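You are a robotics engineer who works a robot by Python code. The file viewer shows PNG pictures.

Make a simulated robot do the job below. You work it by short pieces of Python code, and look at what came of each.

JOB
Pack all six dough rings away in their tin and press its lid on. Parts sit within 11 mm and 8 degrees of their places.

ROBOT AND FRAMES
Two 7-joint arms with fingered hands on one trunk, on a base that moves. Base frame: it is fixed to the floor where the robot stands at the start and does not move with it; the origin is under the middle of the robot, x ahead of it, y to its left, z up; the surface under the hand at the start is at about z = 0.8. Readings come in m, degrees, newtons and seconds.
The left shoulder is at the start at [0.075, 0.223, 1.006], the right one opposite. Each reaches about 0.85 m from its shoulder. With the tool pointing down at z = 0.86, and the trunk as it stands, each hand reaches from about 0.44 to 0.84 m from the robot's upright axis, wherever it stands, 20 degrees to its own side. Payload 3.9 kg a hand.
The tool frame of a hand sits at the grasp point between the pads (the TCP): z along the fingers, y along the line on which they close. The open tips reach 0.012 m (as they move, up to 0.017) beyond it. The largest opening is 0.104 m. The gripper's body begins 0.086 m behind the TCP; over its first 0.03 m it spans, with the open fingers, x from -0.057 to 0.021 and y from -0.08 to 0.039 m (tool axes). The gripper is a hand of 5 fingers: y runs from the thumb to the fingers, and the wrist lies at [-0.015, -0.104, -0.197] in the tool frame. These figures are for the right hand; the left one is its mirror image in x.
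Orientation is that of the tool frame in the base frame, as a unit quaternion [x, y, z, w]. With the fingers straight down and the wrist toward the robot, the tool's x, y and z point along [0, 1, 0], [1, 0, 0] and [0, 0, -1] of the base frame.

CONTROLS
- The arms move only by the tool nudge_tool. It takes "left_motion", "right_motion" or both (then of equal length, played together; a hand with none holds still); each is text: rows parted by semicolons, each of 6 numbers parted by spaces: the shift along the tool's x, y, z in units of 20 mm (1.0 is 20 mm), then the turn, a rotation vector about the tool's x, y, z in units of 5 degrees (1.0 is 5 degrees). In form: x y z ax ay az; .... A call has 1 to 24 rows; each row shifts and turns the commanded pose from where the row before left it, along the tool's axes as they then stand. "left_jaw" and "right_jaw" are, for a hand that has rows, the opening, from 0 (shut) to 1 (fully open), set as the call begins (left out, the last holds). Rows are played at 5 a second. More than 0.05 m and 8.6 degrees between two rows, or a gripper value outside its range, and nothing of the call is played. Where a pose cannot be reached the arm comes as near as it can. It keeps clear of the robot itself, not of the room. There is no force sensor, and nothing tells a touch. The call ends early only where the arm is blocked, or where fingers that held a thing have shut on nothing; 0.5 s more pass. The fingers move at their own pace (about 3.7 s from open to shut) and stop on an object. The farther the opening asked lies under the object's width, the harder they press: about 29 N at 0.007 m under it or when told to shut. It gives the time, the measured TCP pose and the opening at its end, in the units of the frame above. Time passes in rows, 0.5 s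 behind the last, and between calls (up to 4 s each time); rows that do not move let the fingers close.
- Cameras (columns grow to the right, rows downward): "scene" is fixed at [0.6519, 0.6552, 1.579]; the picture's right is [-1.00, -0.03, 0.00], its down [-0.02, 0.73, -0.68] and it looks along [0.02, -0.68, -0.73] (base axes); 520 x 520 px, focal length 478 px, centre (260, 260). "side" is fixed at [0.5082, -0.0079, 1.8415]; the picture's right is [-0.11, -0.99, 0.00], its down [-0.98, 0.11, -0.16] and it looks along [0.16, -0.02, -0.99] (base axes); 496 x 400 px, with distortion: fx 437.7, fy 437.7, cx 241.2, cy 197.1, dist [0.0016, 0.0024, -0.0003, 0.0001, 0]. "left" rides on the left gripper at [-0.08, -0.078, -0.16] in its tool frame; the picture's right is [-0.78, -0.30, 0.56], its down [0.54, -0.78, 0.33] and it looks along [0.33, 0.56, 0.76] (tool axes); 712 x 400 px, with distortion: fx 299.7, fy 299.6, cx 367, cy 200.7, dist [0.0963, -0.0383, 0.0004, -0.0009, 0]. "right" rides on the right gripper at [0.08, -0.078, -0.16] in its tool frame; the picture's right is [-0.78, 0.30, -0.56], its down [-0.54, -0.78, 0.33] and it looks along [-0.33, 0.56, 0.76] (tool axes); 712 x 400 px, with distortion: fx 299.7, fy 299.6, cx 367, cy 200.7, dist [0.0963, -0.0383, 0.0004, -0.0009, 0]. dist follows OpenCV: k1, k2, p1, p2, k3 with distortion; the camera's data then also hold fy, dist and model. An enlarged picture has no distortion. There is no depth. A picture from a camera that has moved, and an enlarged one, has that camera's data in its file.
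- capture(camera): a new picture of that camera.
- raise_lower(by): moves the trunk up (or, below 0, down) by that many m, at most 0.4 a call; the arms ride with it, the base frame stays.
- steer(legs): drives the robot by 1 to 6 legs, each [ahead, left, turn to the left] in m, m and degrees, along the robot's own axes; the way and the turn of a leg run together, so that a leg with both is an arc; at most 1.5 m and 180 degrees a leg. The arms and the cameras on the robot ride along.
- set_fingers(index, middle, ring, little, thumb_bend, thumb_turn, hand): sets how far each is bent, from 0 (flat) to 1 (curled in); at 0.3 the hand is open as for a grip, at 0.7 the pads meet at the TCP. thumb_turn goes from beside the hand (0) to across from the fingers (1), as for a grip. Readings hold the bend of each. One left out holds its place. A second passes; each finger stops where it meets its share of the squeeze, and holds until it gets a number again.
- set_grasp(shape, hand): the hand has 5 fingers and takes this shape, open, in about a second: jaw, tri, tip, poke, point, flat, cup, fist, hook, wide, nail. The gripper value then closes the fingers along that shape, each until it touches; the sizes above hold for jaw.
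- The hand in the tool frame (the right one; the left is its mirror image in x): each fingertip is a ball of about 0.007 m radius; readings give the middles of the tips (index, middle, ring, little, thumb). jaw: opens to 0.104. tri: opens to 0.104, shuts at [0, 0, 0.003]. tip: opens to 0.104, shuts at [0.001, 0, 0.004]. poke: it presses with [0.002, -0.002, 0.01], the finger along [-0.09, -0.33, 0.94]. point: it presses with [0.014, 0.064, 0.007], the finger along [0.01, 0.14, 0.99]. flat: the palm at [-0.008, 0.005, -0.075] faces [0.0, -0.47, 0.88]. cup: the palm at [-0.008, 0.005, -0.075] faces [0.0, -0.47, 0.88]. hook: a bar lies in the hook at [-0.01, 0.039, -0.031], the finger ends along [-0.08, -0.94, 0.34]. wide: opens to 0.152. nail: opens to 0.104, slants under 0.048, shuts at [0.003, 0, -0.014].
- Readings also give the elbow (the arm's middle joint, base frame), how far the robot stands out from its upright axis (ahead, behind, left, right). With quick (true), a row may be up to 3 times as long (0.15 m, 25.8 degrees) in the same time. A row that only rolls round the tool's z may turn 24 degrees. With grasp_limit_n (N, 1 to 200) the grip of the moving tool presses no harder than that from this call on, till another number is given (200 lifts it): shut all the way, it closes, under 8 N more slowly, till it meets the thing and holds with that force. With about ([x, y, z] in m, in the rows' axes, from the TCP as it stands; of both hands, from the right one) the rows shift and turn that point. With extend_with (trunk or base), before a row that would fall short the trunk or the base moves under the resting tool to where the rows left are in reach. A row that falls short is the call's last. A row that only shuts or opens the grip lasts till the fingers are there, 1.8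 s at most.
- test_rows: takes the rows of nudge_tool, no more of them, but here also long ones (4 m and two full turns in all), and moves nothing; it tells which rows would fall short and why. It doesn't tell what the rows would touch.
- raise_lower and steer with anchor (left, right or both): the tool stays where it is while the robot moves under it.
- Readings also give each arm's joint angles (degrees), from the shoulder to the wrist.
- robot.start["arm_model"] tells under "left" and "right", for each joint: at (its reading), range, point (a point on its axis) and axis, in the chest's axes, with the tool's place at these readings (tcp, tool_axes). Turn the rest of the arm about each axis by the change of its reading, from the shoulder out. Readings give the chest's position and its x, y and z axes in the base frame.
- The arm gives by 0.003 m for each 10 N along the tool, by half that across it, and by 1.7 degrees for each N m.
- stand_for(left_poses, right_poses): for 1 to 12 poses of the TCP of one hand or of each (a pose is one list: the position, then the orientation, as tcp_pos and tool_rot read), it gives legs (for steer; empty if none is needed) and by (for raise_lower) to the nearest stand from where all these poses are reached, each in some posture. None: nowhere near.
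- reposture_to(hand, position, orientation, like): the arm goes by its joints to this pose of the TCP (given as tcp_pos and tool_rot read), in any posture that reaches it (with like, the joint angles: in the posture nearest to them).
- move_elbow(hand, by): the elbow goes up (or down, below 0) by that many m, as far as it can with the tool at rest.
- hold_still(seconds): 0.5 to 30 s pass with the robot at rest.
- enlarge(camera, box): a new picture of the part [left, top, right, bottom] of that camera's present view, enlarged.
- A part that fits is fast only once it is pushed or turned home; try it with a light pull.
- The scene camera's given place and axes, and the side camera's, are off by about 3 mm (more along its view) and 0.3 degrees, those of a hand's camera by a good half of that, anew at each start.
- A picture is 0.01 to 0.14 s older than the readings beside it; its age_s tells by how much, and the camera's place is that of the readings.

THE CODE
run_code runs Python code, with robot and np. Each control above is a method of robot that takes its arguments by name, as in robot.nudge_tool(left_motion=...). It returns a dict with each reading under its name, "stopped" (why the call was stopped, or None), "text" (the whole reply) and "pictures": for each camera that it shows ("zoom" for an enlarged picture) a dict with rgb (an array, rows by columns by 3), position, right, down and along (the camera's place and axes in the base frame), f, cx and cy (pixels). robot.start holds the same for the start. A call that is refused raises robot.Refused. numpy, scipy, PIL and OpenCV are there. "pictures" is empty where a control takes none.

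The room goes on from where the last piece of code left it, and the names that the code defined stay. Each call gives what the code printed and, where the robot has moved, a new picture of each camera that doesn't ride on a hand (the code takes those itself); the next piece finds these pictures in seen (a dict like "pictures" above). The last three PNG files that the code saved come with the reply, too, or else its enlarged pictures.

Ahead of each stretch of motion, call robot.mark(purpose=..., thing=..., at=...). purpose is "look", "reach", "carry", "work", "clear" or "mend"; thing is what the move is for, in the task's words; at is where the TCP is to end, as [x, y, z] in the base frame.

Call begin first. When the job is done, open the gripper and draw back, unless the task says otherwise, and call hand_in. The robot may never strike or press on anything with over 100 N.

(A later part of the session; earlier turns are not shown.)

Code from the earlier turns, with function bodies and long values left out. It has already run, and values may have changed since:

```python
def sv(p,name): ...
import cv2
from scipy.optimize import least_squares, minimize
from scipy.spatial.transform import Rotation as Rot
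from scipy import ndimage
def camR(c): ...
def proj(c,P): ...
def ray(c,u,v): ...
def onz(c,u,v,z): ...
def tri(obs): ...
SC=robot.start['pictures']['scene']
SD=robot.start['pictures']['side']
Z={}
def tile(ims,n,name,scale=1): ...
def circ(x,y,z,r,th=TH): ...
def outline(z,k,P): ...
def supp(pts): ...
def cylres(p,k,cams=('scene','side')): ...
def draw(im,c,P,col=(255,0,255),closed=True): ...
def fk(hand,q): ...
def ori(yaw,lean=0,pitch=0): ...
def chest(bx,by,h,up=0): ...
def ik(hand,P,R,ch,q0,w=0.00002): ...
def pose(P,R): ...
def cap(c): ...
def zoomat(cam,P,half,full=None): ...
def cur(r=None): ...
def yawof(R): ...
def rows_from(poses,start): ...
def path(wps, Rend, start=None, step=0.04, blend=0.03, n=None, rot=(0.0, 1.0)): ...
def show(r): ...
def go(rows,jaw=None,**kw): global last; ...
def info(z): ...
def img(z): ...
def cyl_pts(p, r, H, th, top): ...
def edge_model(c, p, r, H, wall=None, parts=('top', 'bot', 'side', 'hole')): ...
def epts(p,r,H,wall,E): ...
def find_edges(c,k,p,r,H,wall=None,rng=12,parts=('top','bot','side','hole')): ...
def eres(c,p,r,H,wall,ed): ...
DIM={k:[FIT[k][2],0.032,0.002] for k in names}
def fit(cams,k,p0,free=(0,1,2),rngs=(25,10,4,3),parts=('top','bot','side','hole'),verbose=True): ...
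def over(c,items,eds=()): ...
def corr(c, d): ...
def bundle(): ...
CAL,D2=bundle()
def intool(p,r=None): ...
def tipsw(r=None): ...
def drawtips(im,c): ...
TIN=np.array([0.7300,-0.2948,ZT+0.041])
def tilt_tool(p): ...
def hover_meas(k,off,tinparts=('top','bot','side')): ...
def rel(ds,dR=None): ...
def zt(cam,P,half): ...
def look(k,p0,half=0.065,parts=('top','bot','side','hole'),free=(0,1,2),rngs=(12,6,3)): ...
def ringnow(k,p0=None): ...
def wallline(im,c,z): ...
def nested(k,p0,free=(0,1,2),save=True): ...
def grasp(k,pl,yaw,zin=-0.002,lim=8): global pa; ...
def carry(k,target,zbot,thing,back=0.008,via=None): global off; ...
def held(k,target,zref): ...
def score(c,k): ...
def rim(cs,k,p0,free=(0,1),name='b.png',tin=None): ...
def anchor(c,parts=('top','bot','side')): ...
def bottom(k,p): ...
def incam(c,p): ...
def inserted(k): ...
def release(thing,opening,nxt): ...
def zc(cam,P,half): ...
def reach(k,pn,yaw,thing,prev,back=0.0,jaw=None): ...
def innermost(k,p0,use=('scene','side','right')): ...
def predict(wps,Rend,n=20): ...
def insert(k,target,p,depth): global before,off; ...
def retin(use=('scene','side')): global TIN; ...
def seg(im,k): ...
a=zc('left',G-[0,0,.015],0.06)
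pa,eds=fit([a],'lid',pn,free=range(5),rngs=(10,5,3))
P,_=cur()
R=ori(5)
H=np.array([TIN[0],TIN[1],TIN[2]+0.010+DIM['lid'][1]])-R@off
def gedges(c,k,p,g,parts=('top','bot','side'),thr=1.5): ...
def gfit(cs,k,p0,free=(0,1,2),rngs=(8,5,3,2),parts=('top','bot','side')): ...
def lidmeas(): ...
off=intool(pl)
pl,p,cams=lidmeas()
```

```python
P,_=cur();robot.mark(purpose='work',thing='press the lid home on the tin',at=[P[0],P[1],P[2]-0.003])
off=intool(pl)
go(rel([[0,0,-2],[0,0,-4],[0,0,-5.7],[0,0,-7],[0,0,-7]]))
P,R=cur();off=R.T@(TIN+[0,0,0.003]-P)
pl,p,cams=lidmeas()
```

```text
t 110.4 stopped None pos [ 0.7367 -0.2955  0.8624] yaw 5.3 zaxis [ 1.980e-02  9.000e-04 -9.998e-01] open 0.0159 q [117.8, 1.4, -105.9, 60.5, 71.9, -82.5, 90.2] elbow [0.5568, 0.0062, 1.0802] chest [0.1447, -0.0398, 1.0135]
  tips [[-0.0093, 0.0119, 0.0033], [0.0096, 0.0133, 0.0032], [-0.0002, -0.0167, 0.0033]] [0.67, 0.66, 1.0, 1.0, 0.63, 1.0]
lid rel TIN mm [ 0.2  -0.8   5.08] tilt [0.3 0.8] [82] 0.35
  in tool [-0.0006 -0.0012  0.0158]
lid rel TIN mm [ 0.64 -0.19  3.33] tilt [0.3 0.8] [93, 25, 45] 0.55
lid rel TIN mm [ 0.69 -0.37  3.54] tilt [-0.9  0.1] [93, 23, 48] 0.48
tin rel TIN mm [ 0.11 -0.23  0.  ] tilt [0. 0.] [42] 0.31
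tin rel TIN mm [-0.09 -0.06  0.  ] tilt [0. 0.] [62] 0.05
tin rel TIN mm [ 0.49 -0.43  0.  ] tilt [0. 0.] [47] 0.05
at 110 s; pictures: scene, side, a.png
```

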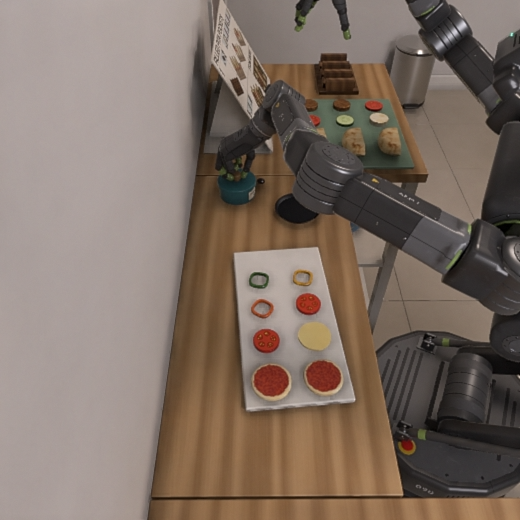

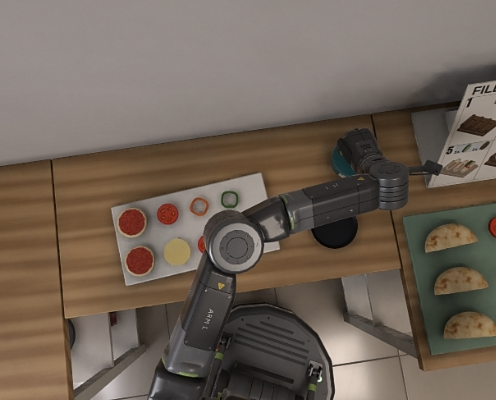

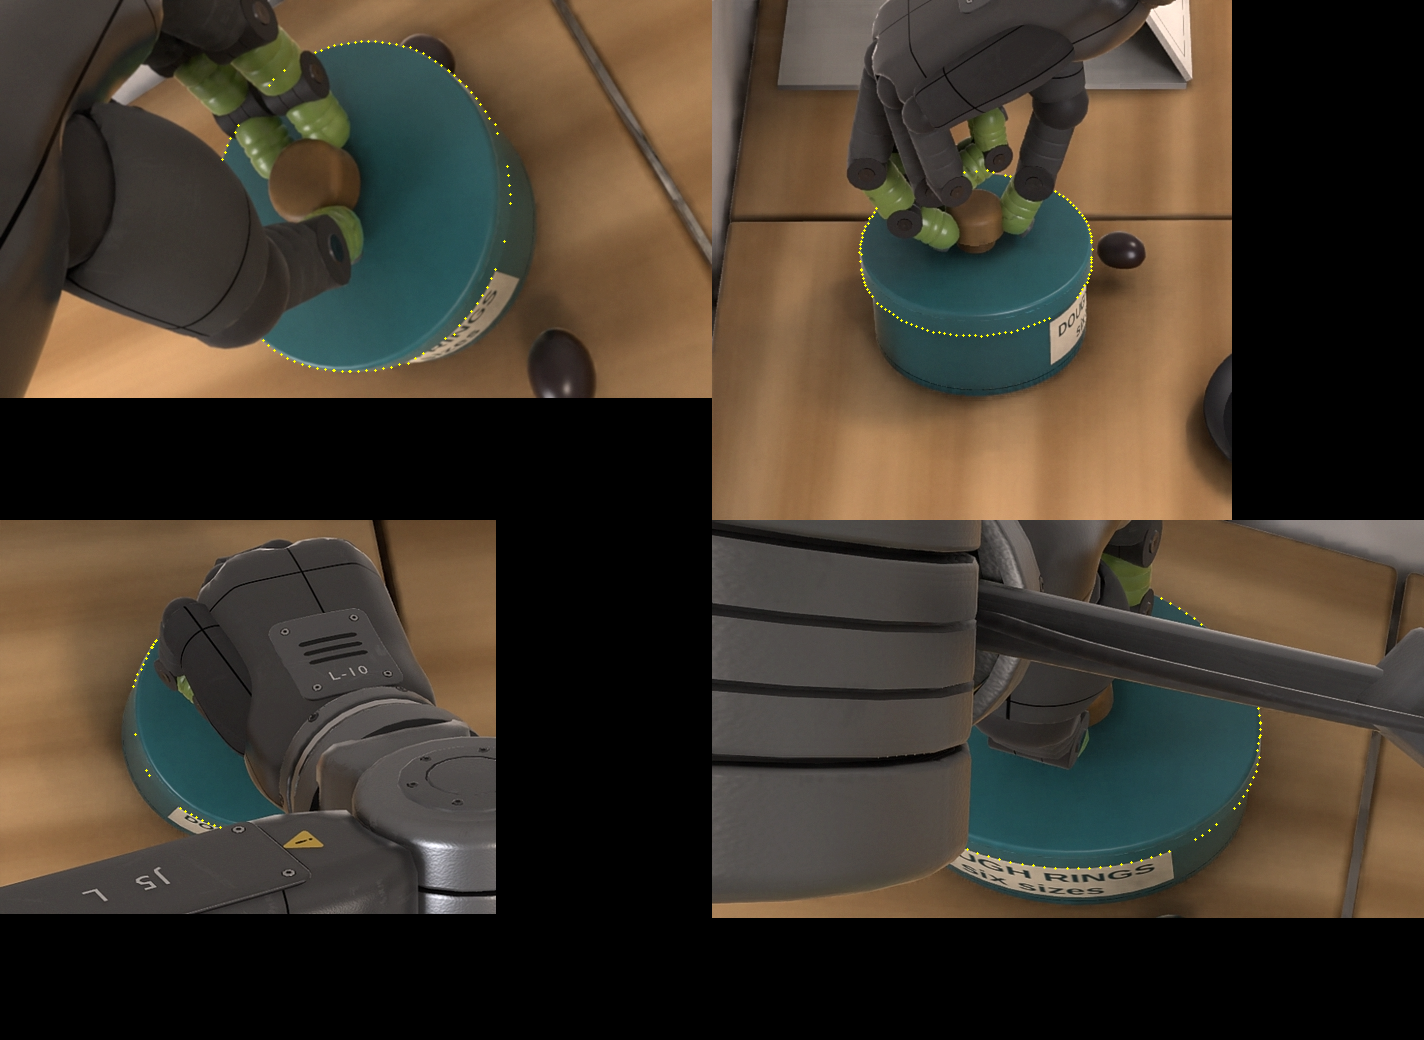

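```python
P,_=cur();robot.mark(purpose='work',thing='light pull on the lid to check that it holds',at=[P[0],P[1],P[2]+0.004])
off=intool(pl)
go(rel([[0,0,3],[0,0,6.5],[0,0,9.5],[0,0,11.5]]))
pl,p,cams=lidmeas()
t,e=gfit([cams[1],cams[3]],'tin',TIN+[0,0,max(0,p[2]-TIN[2]-0.0035)/2],free=(0,1,2),parts=('bot','side'),rngs=(10,6,3,2))
```

```text
t 111.4 stopped None pos [ 0.7355 -0.2943  0.8663] yaw 5.1 zaxis [ 0.0183  0.0022 -0.9998] open 0.0152 q [118.3, 1.3, -105.4, 60.3, 72.2, -83.1, 89.6] elbow [0.5549, 0.0049, 1.0844] chest [0.1462, -0.0417, 1.0138]
  tips [[-0.0077, 0.0125, 0.0045], [0.0091, 0.0123, 0.0043], [-0.0002, -0.0167, 0.0033]] [0.66, 0.66, 1.0, 1.0, 0.62, 1.0]
lid rel TIN mm [-1.06  0.53  7.65] tilt [0.5 0.1] [89] 0.37
  in tool [-0.0005 -0.0012  0.0171]
lid rel TIN mm [ 0.81 -0.45  7.74] tilt [0.5 0.1] [94, 17, 35] 0.44
lid rel TIN mm [ 0.77 -0.46  7.87] tilt [-0.1 -0. ] [96, 17, 35] 0.36
tin rel TIN mm [-1.43  1.44  0.  ] tilt [0. 0.] [41] 0.24
tin rel TIN mm [0.35 0.43 0.  ] tilt [0. 0.] [62] 0.03
tin rel TIN mm [0.29 0.27 0.  ] tilt [0. 0.] [50] 0.04
tin rel TIN mm [ 0.34  0.29 -0.11] tilt [0. 0.] [62, 50] 0.04
at 111 s; pictures: scene, side, a.png
```

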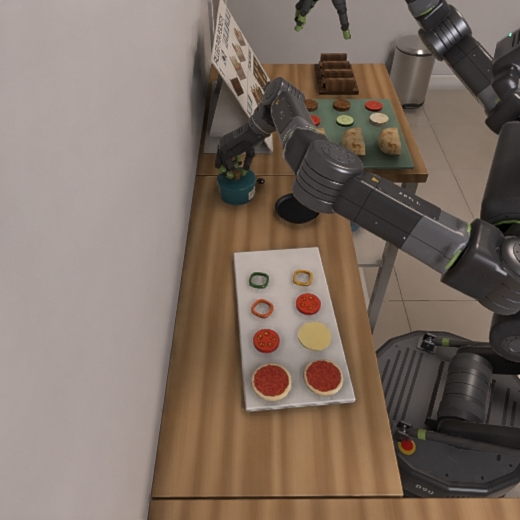

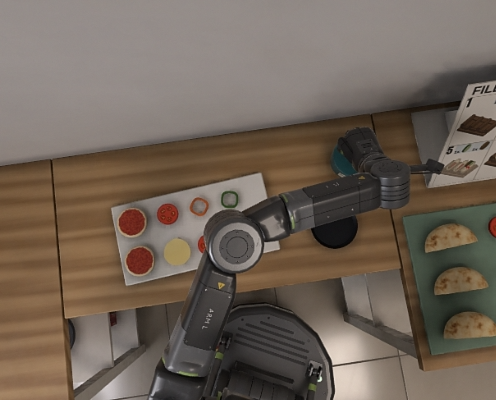

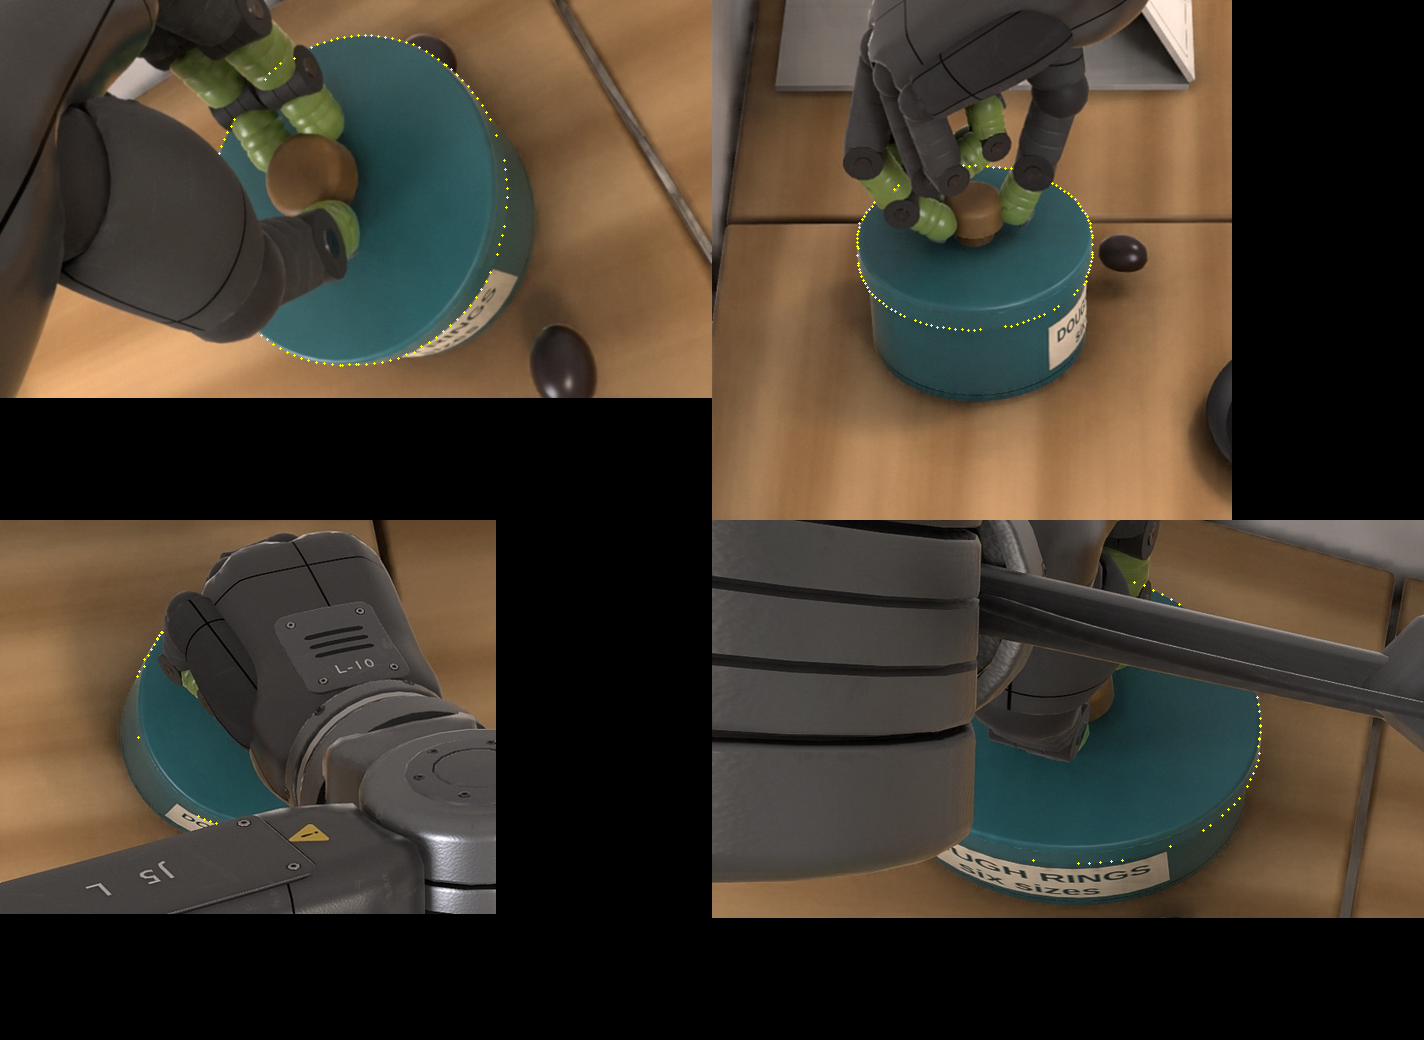

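```python
TIN=TIN+[0.00037,0.00045,0]
P,_=cur();robot.mark(purpose='work',thing='lift the lid clear to press it home again',at=[P[0],P[1],P[2]+0.013])
off=intool(pl)
go(rel([[0,0,3],[-0.2,0.4,8.5],[-0.4,0.8,13]]),jaw=0,grasp_limit_n=25)
pl,p,cams=lidmeas()
```

```text
t 113.2 stopped None pos [ 0.7352 -0.2948  0.8791] yaw 5.1 zaxis [ 0.0183  0.0022 -0.9998] open 0.0135 q [119.2, 1.5, -104.5, 60.2, 72.6, -84.1, 88.8] elbow [0.5544, 0.0074, 1.0897] chest [0.1462, -0.0416, 1.0138]
  tips [[-0.0077, 0.0125, 0.0045], [0.0083, 0.0127, 0.004], [-0.0002, -0.0167, 0.0033]] [0.66, 0.66, 1.0, 1.0, 0.63, 1.0]
lid rel TIN mm [-1.71 -0.69 20.01] tilt [ 0.7 -0.1] [76] 0.14
  in tool [-0.0008 -0.0012  0.0176]
lid rel TIN mm [-0.3  -0.18 20.08] tilt [ 0.7 -0.1] [99, 21, 47] 0.46
lid rel TIN mm [-0.32 -0.26 20.33] tilt [-0.1  0.5] [99, 22, 46] 0.26
tin rel TIN mm [-1.12 -0.29  0.  ] tilt [0. 0.] [39] 0.1
tin rel TIN mm [-0. -0.  0.] tilt [0. 0.] [68] 0.04
tin rel TIN mm [ 0.02 -0.16  0.  ] tilt [0. 0.] [55] 0.05
at 113 s; pictures: scene, side, a.png
```

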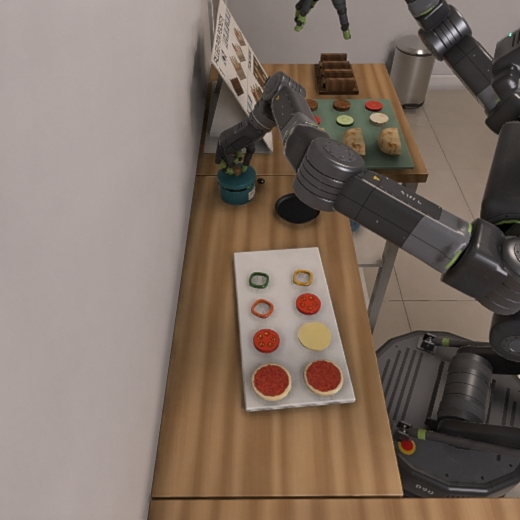

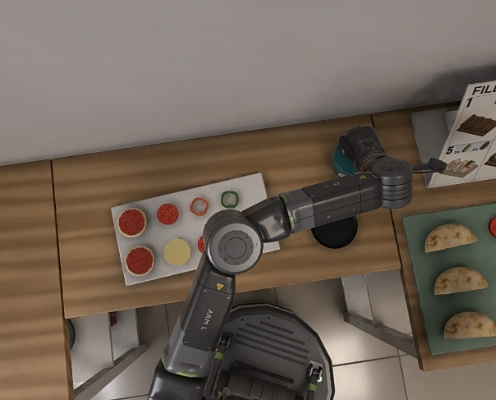

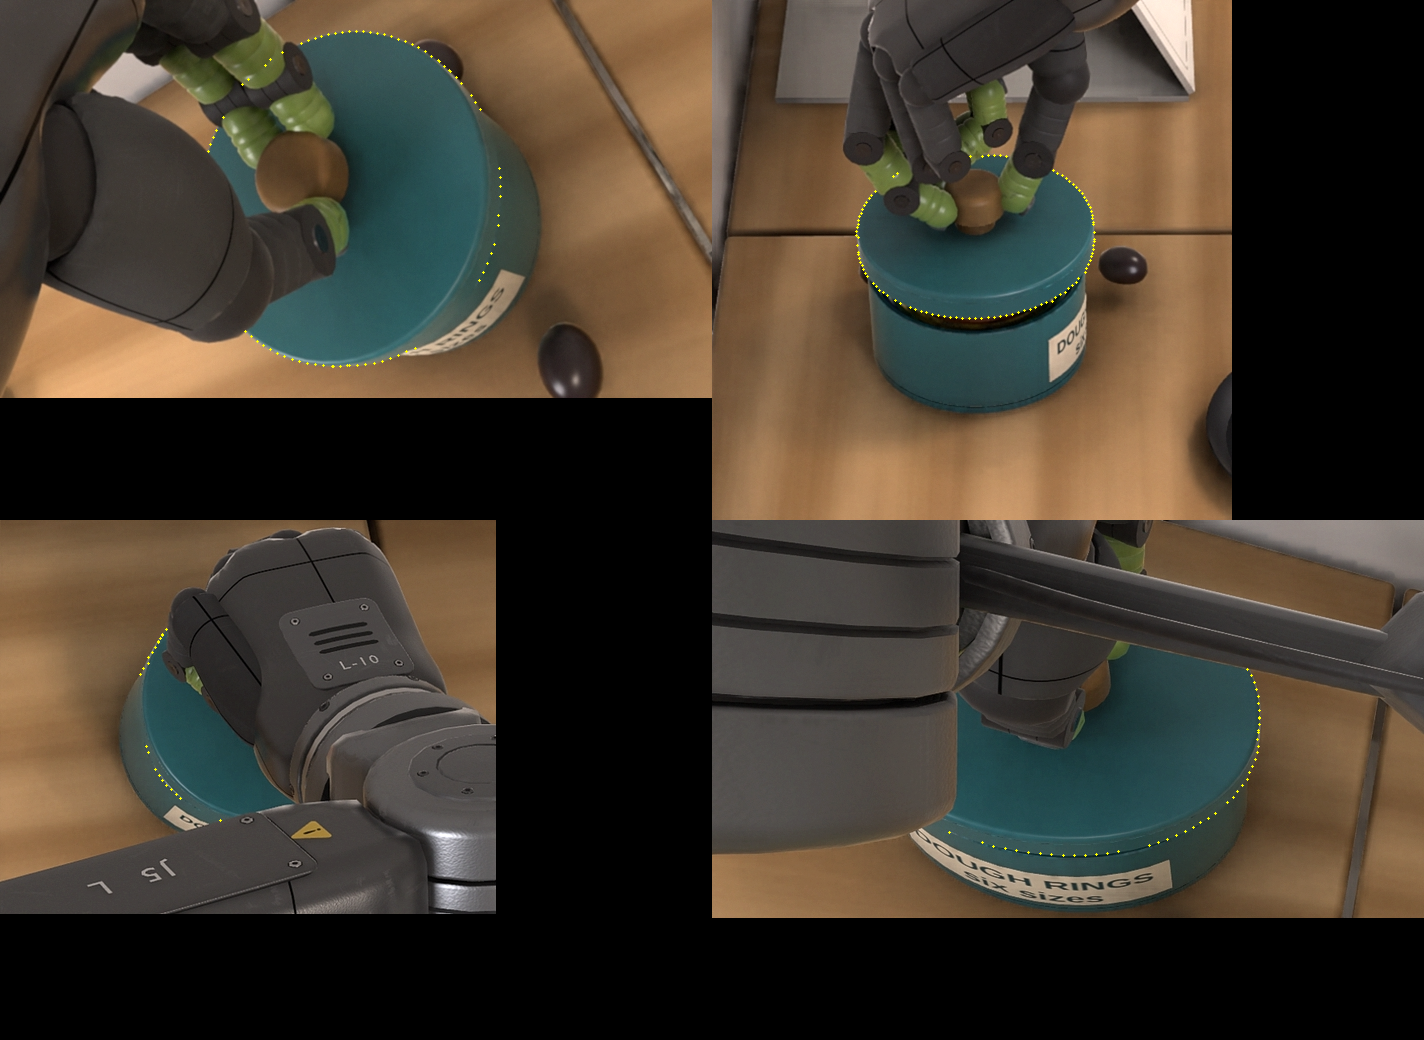

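```python
P,_=cur();robot.mark(purpose='work',thing='press the lid home on the tin',at=[P[0],P[1],P[2]-0.019])
go(rel([[0.2,0.1,-3],[0.35,0.1,-7.5],[0.35,0.1,-11],[0.35,0.1,-14],[0.35,0.1,-17],[0.2,0.15,-20],[0,0.2,-23],[-0.2,0.3,-26],[-0.3,0.35,-28.5],[-0.4,0.4,-30],[-0.4,0.4,-30],[-0.4,0.4,-30],[-0.4,0.4,-30]],dR=np.radians([-0.3,-0.3,0])))
P,R=cur();off=R.T@(TIN+[0,0,0.003]-P)
pl,p,cams=lidmeas()
```

```text
t 116.0 stopped None pos [ 0.7354 -0.2926  0.8594] yaw 5.1 zaxis [ 0.0246 -0.0116 -0.9996] open 0.0146 q [117.1, 2.4, -104.8, 61.9, 70.4, -82.5, 91.1] elbow [0.5598, 0.0112, 1.0773] chest [0.1426, -0.0396, 1.014]
  tips [[-0.0088, 0.0128, 0.0033], [0.0116, 0.0102, 0.002], [0.0007, -0.0172, 0.0018]] [0.66, 0.68, 1.0, 1.0, 0.63, 1.0]
lid rel TIN mm [-0.67  1.91  2.6 ] tilt [-0.4  0.6] [87] 0.32
  in tool [-0.0003 -0.0004  0.0153]
lid rel TIN mm [-0.01  0.99  2.15] tilt [-0.4  0.6] [100, 28, 47] 0.63
lid rel TIN mm [-0.17  1.07  2.24] tilt [-0.3  0.2] [101, 28, 44] 0.53
tin rel TIN mm [-0.55  2.22  0.  ] tilt [0. 0.] [43] 0.14
tin rel TIN mm [-0.29  1.2   0.  ] tilt [0. 0.] [65] 0.05
tin rel TIN mm [0.42 0.76 0.  ] tilt [0. 0.] [48] 0.03
at 116 s; pictures: scene, side, a.png
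```

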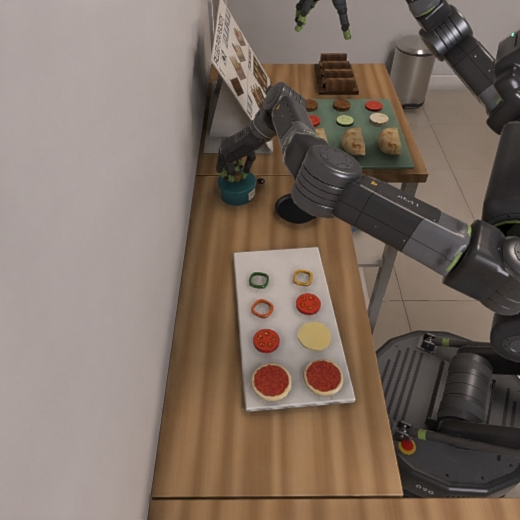

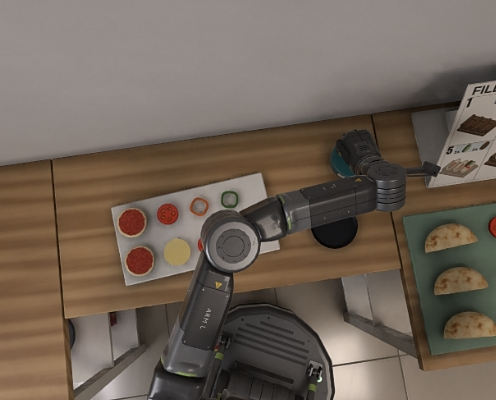

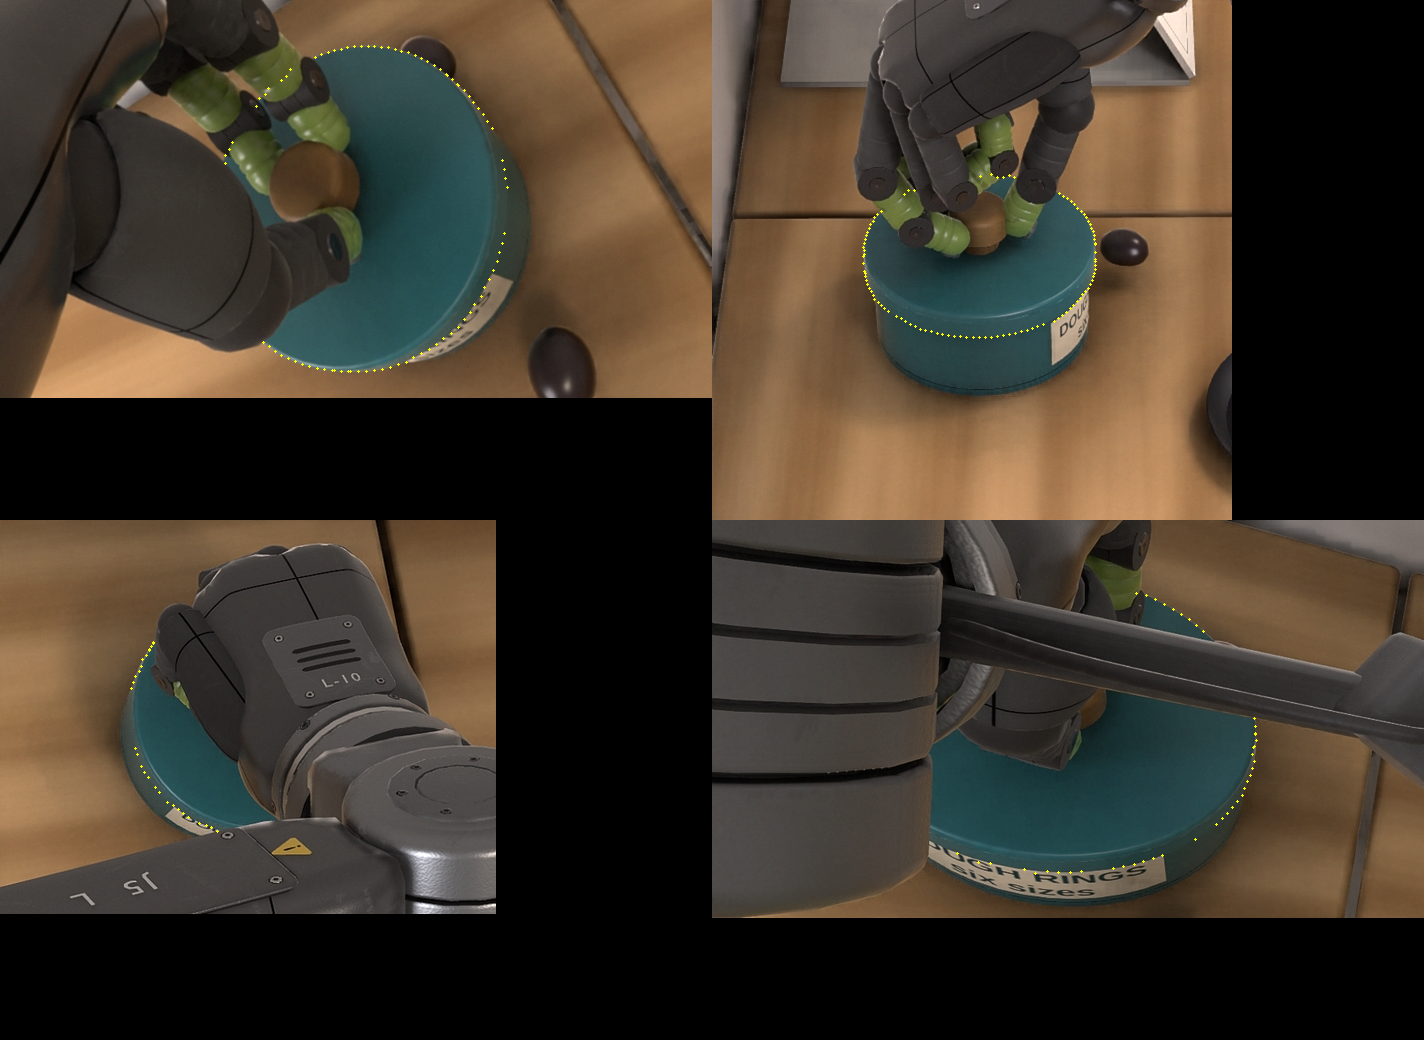

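```python
TIN=TIN+[-0.0003,0.0012,0]
P,_=cur();robot.mark(purpose='work',thing='light pull on the lid to check that it holds',at=[P[0],P[1],P[2]+0.004])
off=intool(pl)+[0,0,0.001]
go(rel([[0,0,3],[0,0,7],[0,0,10.5],[0,0,13],[0,0,15]]))
pl,p,cams=lidmeas()
t,e=gfit([cams[1],cams[3]],'tin',TIN+[0,0,max(0,p[2]-TIN[2]-0.0022)/2],free=(0,1,2),parts=('bot','side'),rngs=(10,6,3,2))
print('lid - tin',((p[:3]-t[:3])*1000).round(2))
```

```text
t 117.5 stopped None pos [ 0.7343 -0.2921  0.8644] yaw 5.1 zaxis [ 0.02   -0.0048 -0.9998] open 0.0138 q [118.6, 2.2, -106.0, 62.0, 72.4, -82.5, 90.8] elbow [0.5566, 0.0129, 1.0847] chest [0.146, -0.0418, 1.0138]
  tips [[-0.0076, 0.0121, 0.0035], [0.0095, 0.0124, 0.0027], [0.0015, -0.0167, 0.0036]] [0.66, 0.66, 1.0, 1.0, 0.63, 1.0]
lid rel TIN mm [-2.33  0.55  5.81] tilt [-0.3 -0.4] [86] 0.4
  in tool [-0.0009 -0.0013  0.0171]
lid rel TIN mm [-1.43 -0.54  4.58] tilt [-0.3 -0.4] [95, 24, 46] 0.36
lid rel TIN mm [-1.46 -0.56  4.68] tilt [-0.7 -0.6] [97, 24, 47] 0.33
tin rel TIN mm [-0.87  1.02  0.  ] tilt [0. 0.] [37] 0.37
tin rel TIN mm [-0.86 -3.21  0.  ] tilt [0. 0.] [66] 0.1
tin rel TIN mm [-0.31 -0.53  0.  ] tilt [0. 0.] [46] 0.26
tin rel TIN mm [-1.1  -0.81  2.08] tilt [0. 0.] [69, 47] 0.08
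lid - tin [-0.36  0.26  2.6 ]
at 118 s; pictures: scene, side, a.png
```

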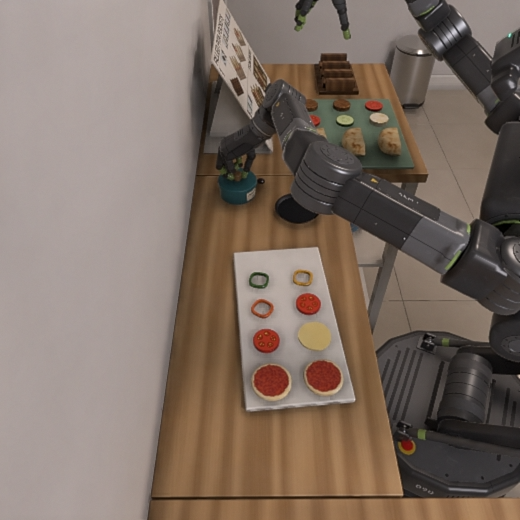

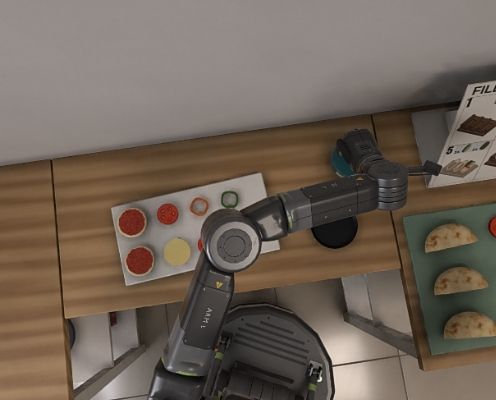

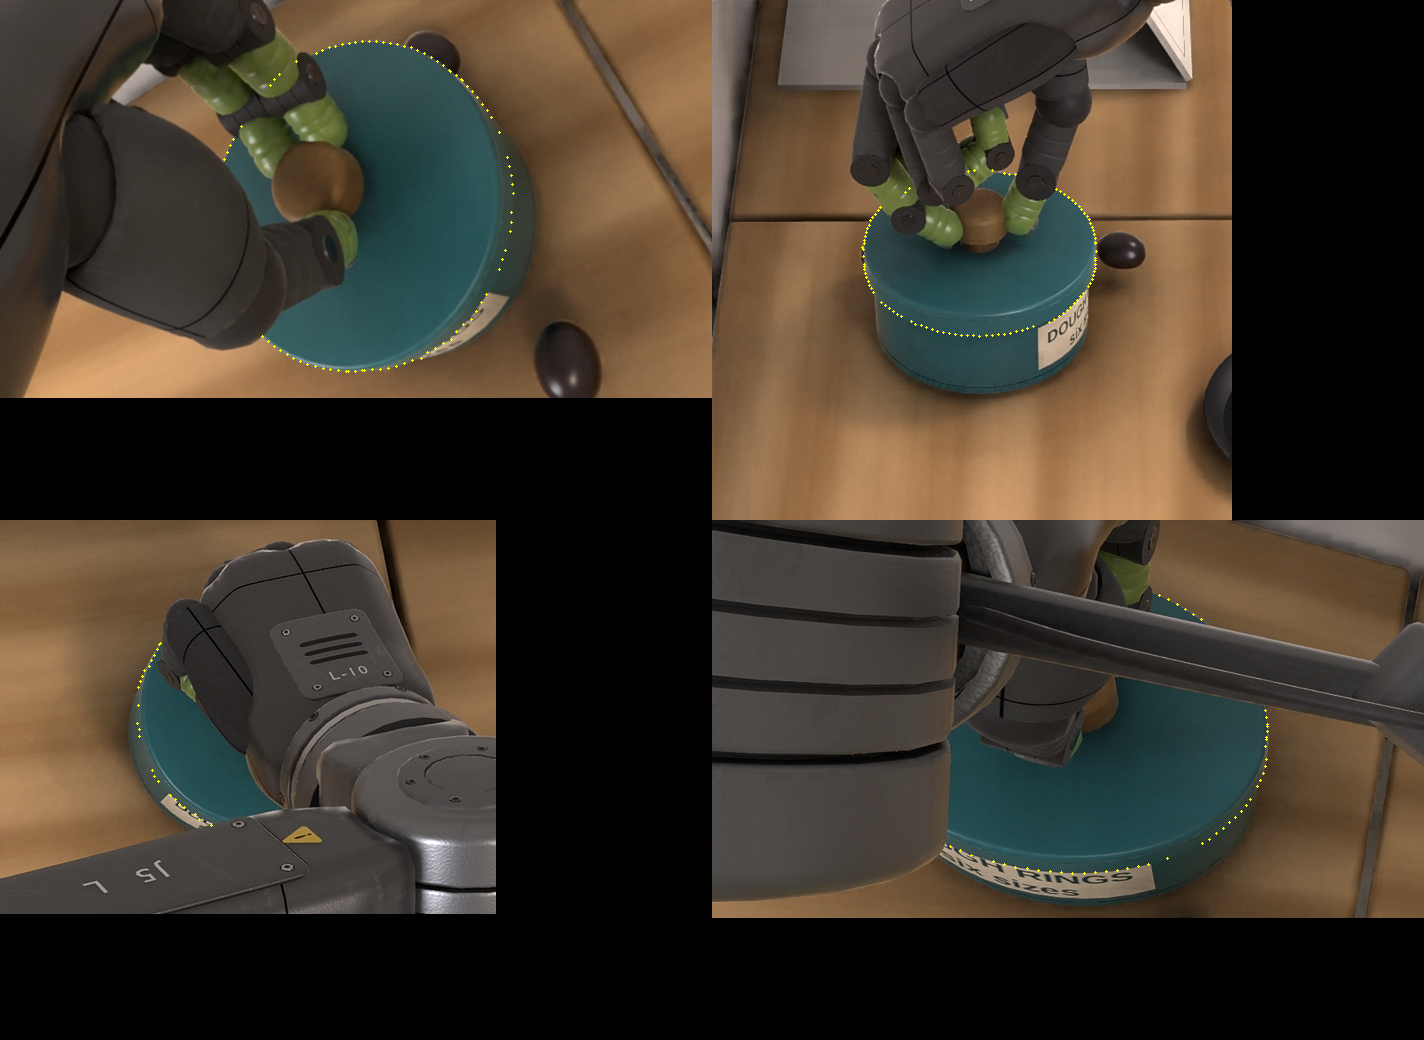

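```python
def label_angle(c,u,cen):
    th=np.radians(np.arange(95,175,0.1));uv=proj(c,circ(cen[0],cen[1],cen[2]-0.025,0.0446,th));return np.degrees(th[np.abs(uv[:,0]-u).argmin()])
a0=label_angle(corr(Z['tin','scene'],CAL['scene']),1894-1560,[0.7301,-0.2952,0.8415]);a1=label_angle(cams[1],1038.5-712,t);print(a0,a1,t[:3])
da=float(np.clip(a0-a1,0,10));d=(np.array([0.7300,-0.2948])-t[:2])*1000
P,R=cur();robot.mark(purpose='carry',thing='closed tin back down on the table',at=[P[0]+d[0]/1000,P[1]+d[1]/1000,P[2]-0.003])
go(rows_from([(P+np.array([d[0]*f,d[1]*f,z])/1000,Rot.from_euler('z',da*f,degrees=True).as_matrix()@R) for f,z in[(0.3,0),(0.75,-0.3),(1,-1.5),(1,-3.8)]],(P,R)))
P,R=cur();off=R.T@(np.array([0.7300,-0.2948,TIN[2]+0.0025])-P);TIN=np.array([0.7300,-0.2948,TIN[2]])
pl,p,cams=lidmeas()
if p[2]-TIN[2]<0.0033:
    robot.mark(purpose='clear',thing='closed tin',at=[0.63,-0.2,0.98])
    go('0 0 0 0 0 0',jaw=0.45)
else: print('not down yet')
```

```text
133.6999999999978 125.0999999999983 [ 0.73468218 -0.2945922   0.84357982]
t 119.0 stopped None pos [ 0.7295 -0.2916  0.8615] yaw 13.5 zaxis [ 0.0203 -0.0033 -0.9998] open 0.0127 q [117.9, -0.9, -106.0, 58.5, 72.7, -87.7, 97.1] elbow [0.553, -0.0073, 1.0823] chest [0.1455, -0.0418, 1.0139]
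  tips [[-0.0079, 0.0123, 0.0038], [0.008, 0.0123, 0.0037], [0.0016, -0.0166, 0.0035]] [0.66, 0.66, 1.0, 1.0, 0.63, 1.0]
lid rel TIN mm [-1.14  1.75  3.13] tilt [-0.1  0.7] [89] 0.3
  in tool [-0.0011 -0.0013  0.0169]
lid rel TIN mm [-0.01  0.53  2.18] tilt [-0.1  0.7] [98, 34, 42] 0.44
lid rel TIN mm [-0.04  0.53  2.3 ] tilt [-0.4  0.1] [102, 33, 42] 0.37
tin rel TIN mm [0.86 0.9  0.  ] tilt [0. 0.] [25] 1.11
tin rel TIN mm [-0.15  0.65  0.  ] tilt [0. 0.] [65] 0.05
tin rel TIN mm [-0.04  0.49  0.  ] tilt [0. 0.] [35] 0.08
t 120.8 stopped None pos [ 0.7297 -0.2922  0.8608] yaw 13.5 zaxis [ 0.0212  0.0011 -0.9998] open 0.0468 q [117.8, -0.9, -106.1, 58.5, 72.7, -87.7, 97.1] elbow [0.553, -0.0073, 1.0823] chest [0.1457, -0.0418, 1.0138]
  tips [[-0.008, 0.0302, 0.004], [0.0079, 0.0299, 0.0034], [-0.0006, -0.0324, 0.0027]] [0.52, 0.52, 0.95, 0.97, 0.52, 1.0]
at 121 s; pictures: scene, side, a.png
```

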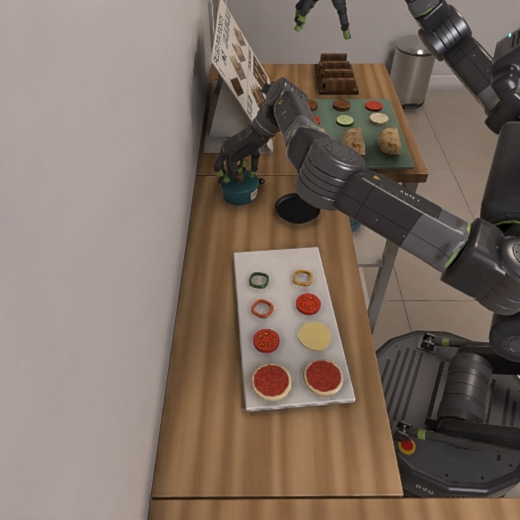

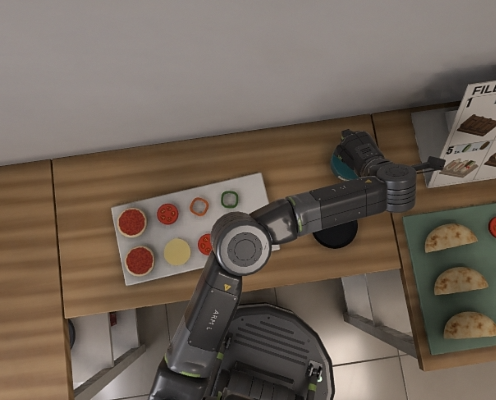

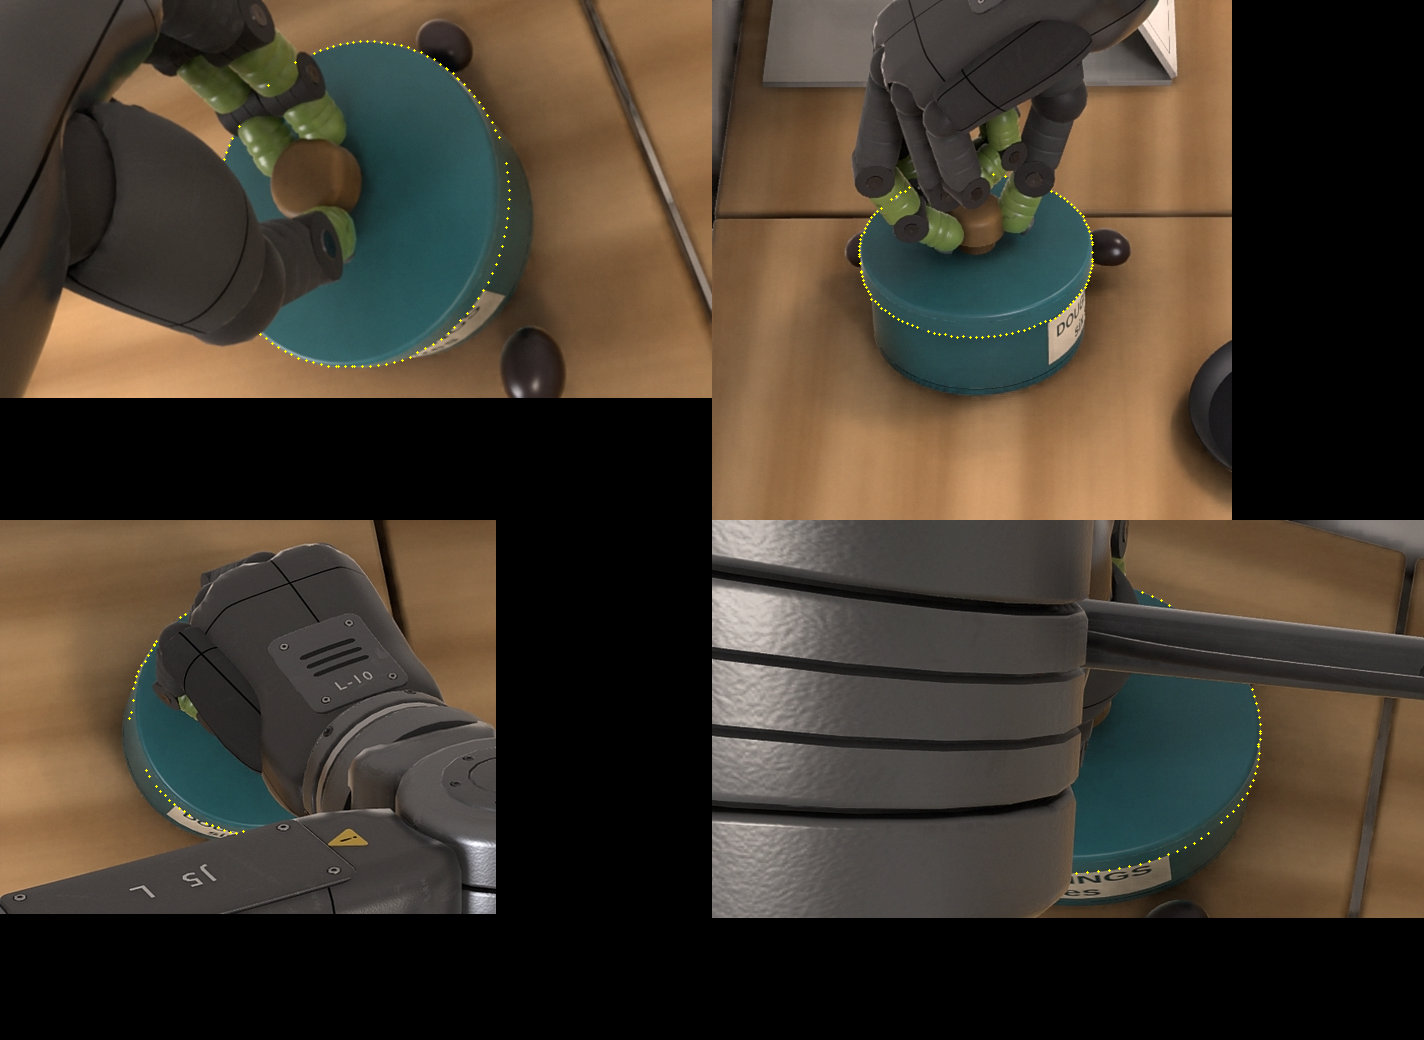

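```python
P,R=cur();E=[0.63,-0.12,0.98]
robot.mark(purpose='clear',thing='closed tin',at=E)
go(path([[P[0],P[1],0.935],E],ori(0),blend=0.035,rot=(0.2,1.0)),jaw=1)
cs=[zt(n,TIN-[0,0,.008],0.065) for n in('scene','side','right')]
t,_=gfit(cs[:1],'tin',TIN,free=(0,1),parts=('bot','side'));p,e=gfit(cs[:2],'lid',TIN+[0,0,.0023],free=range(5));print('lid-tin',((p[:3]-t[:3])*1000).round(2))
tile([cv2.convertScaleAbs(img(c),alpha=1.4) for c in cs],3,'a.png',0.85)
s1,s2=cap('scene'),cap('side')
tile([img(SC),img(s1),cv2.convertScaleAbs(cv2.absdiff(img(SC),img(s1)),alpha=3),img(SD),img(s2),cv2.convertScaleAbs(cv2.absdiff(img(SD),img(s2)),alpha=3)],3,'b.png')
```

```text
t 123.5 stopped None pos [ 0.6292 -0.121   0.9799] yaw 0.2 zaxis [-0.0014  0.0014 -1.    ] open 0.0979 q [133.9, 33.0, -94.1, 109.4, 81.6, -99.3, 96.5] elbow [0.5615, 0.1939, 1.1505] chest [0.145, -0.039, 1.0155]
  tips [[-0.0092, 0.0584, 0.0031], [0.0075, 0.0594, 0.0041], [0.0005, -0.0588, 0.0017]] [0.3, 0.3, 0.95, 0.96, 0.34, 0.98]
tin rel TIN mm [-0.19  0.67  0.  ] tilt [0. 0.] [58] 0.04
lid rel TIN mm [-0.02  0.79  2.56] tilt [-0.3 -0.1] [111, 117] 0.08
lid-tin [0.17 0.12 2.56]
at 124 s; pictures: scene, side, a.png, b.png
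```

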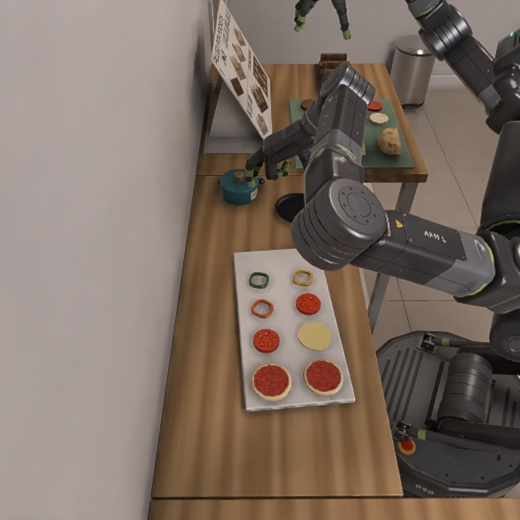

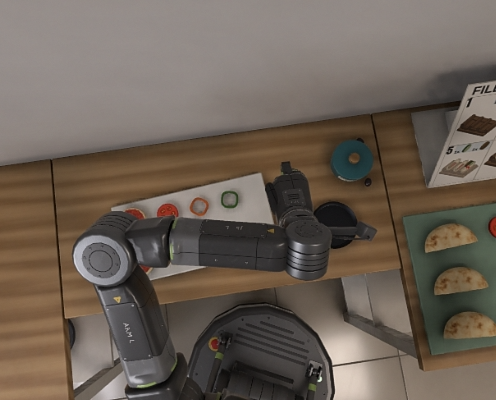

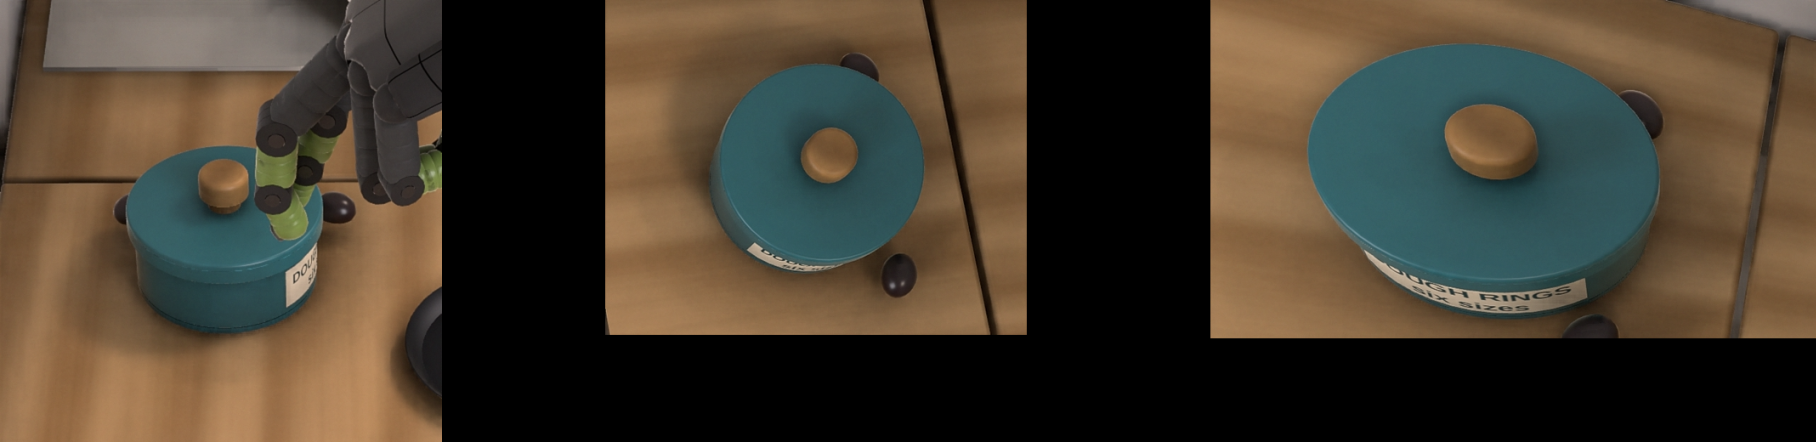

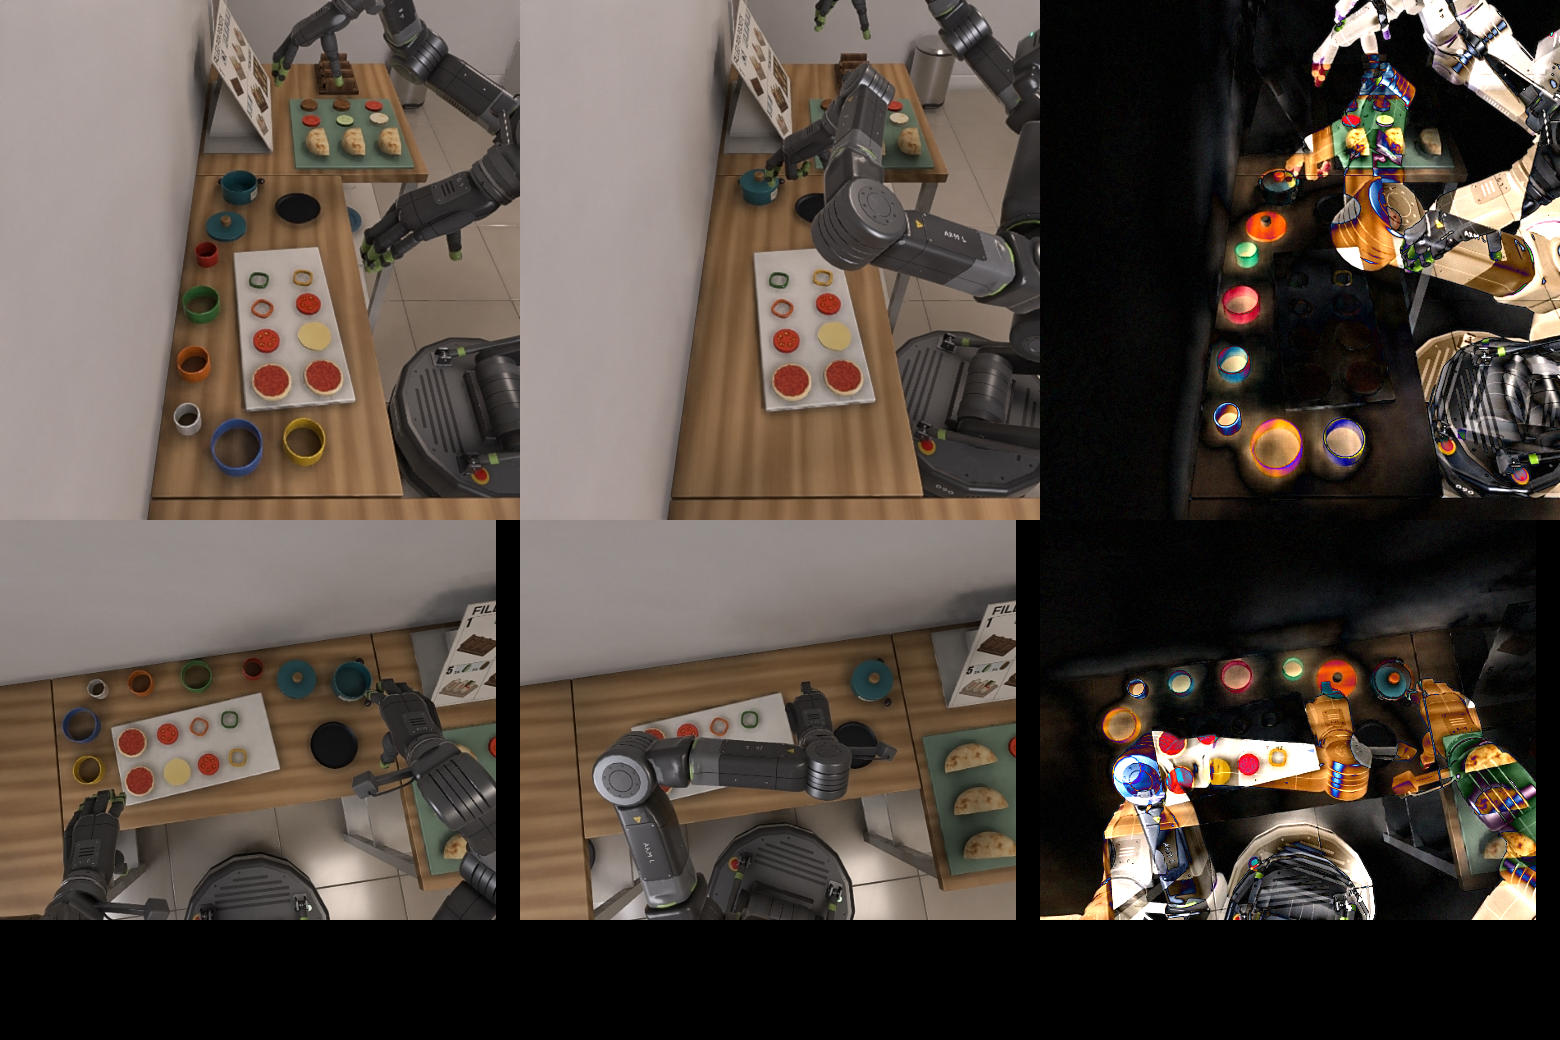

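Request:
hand_in()

```text
Handed in.
```

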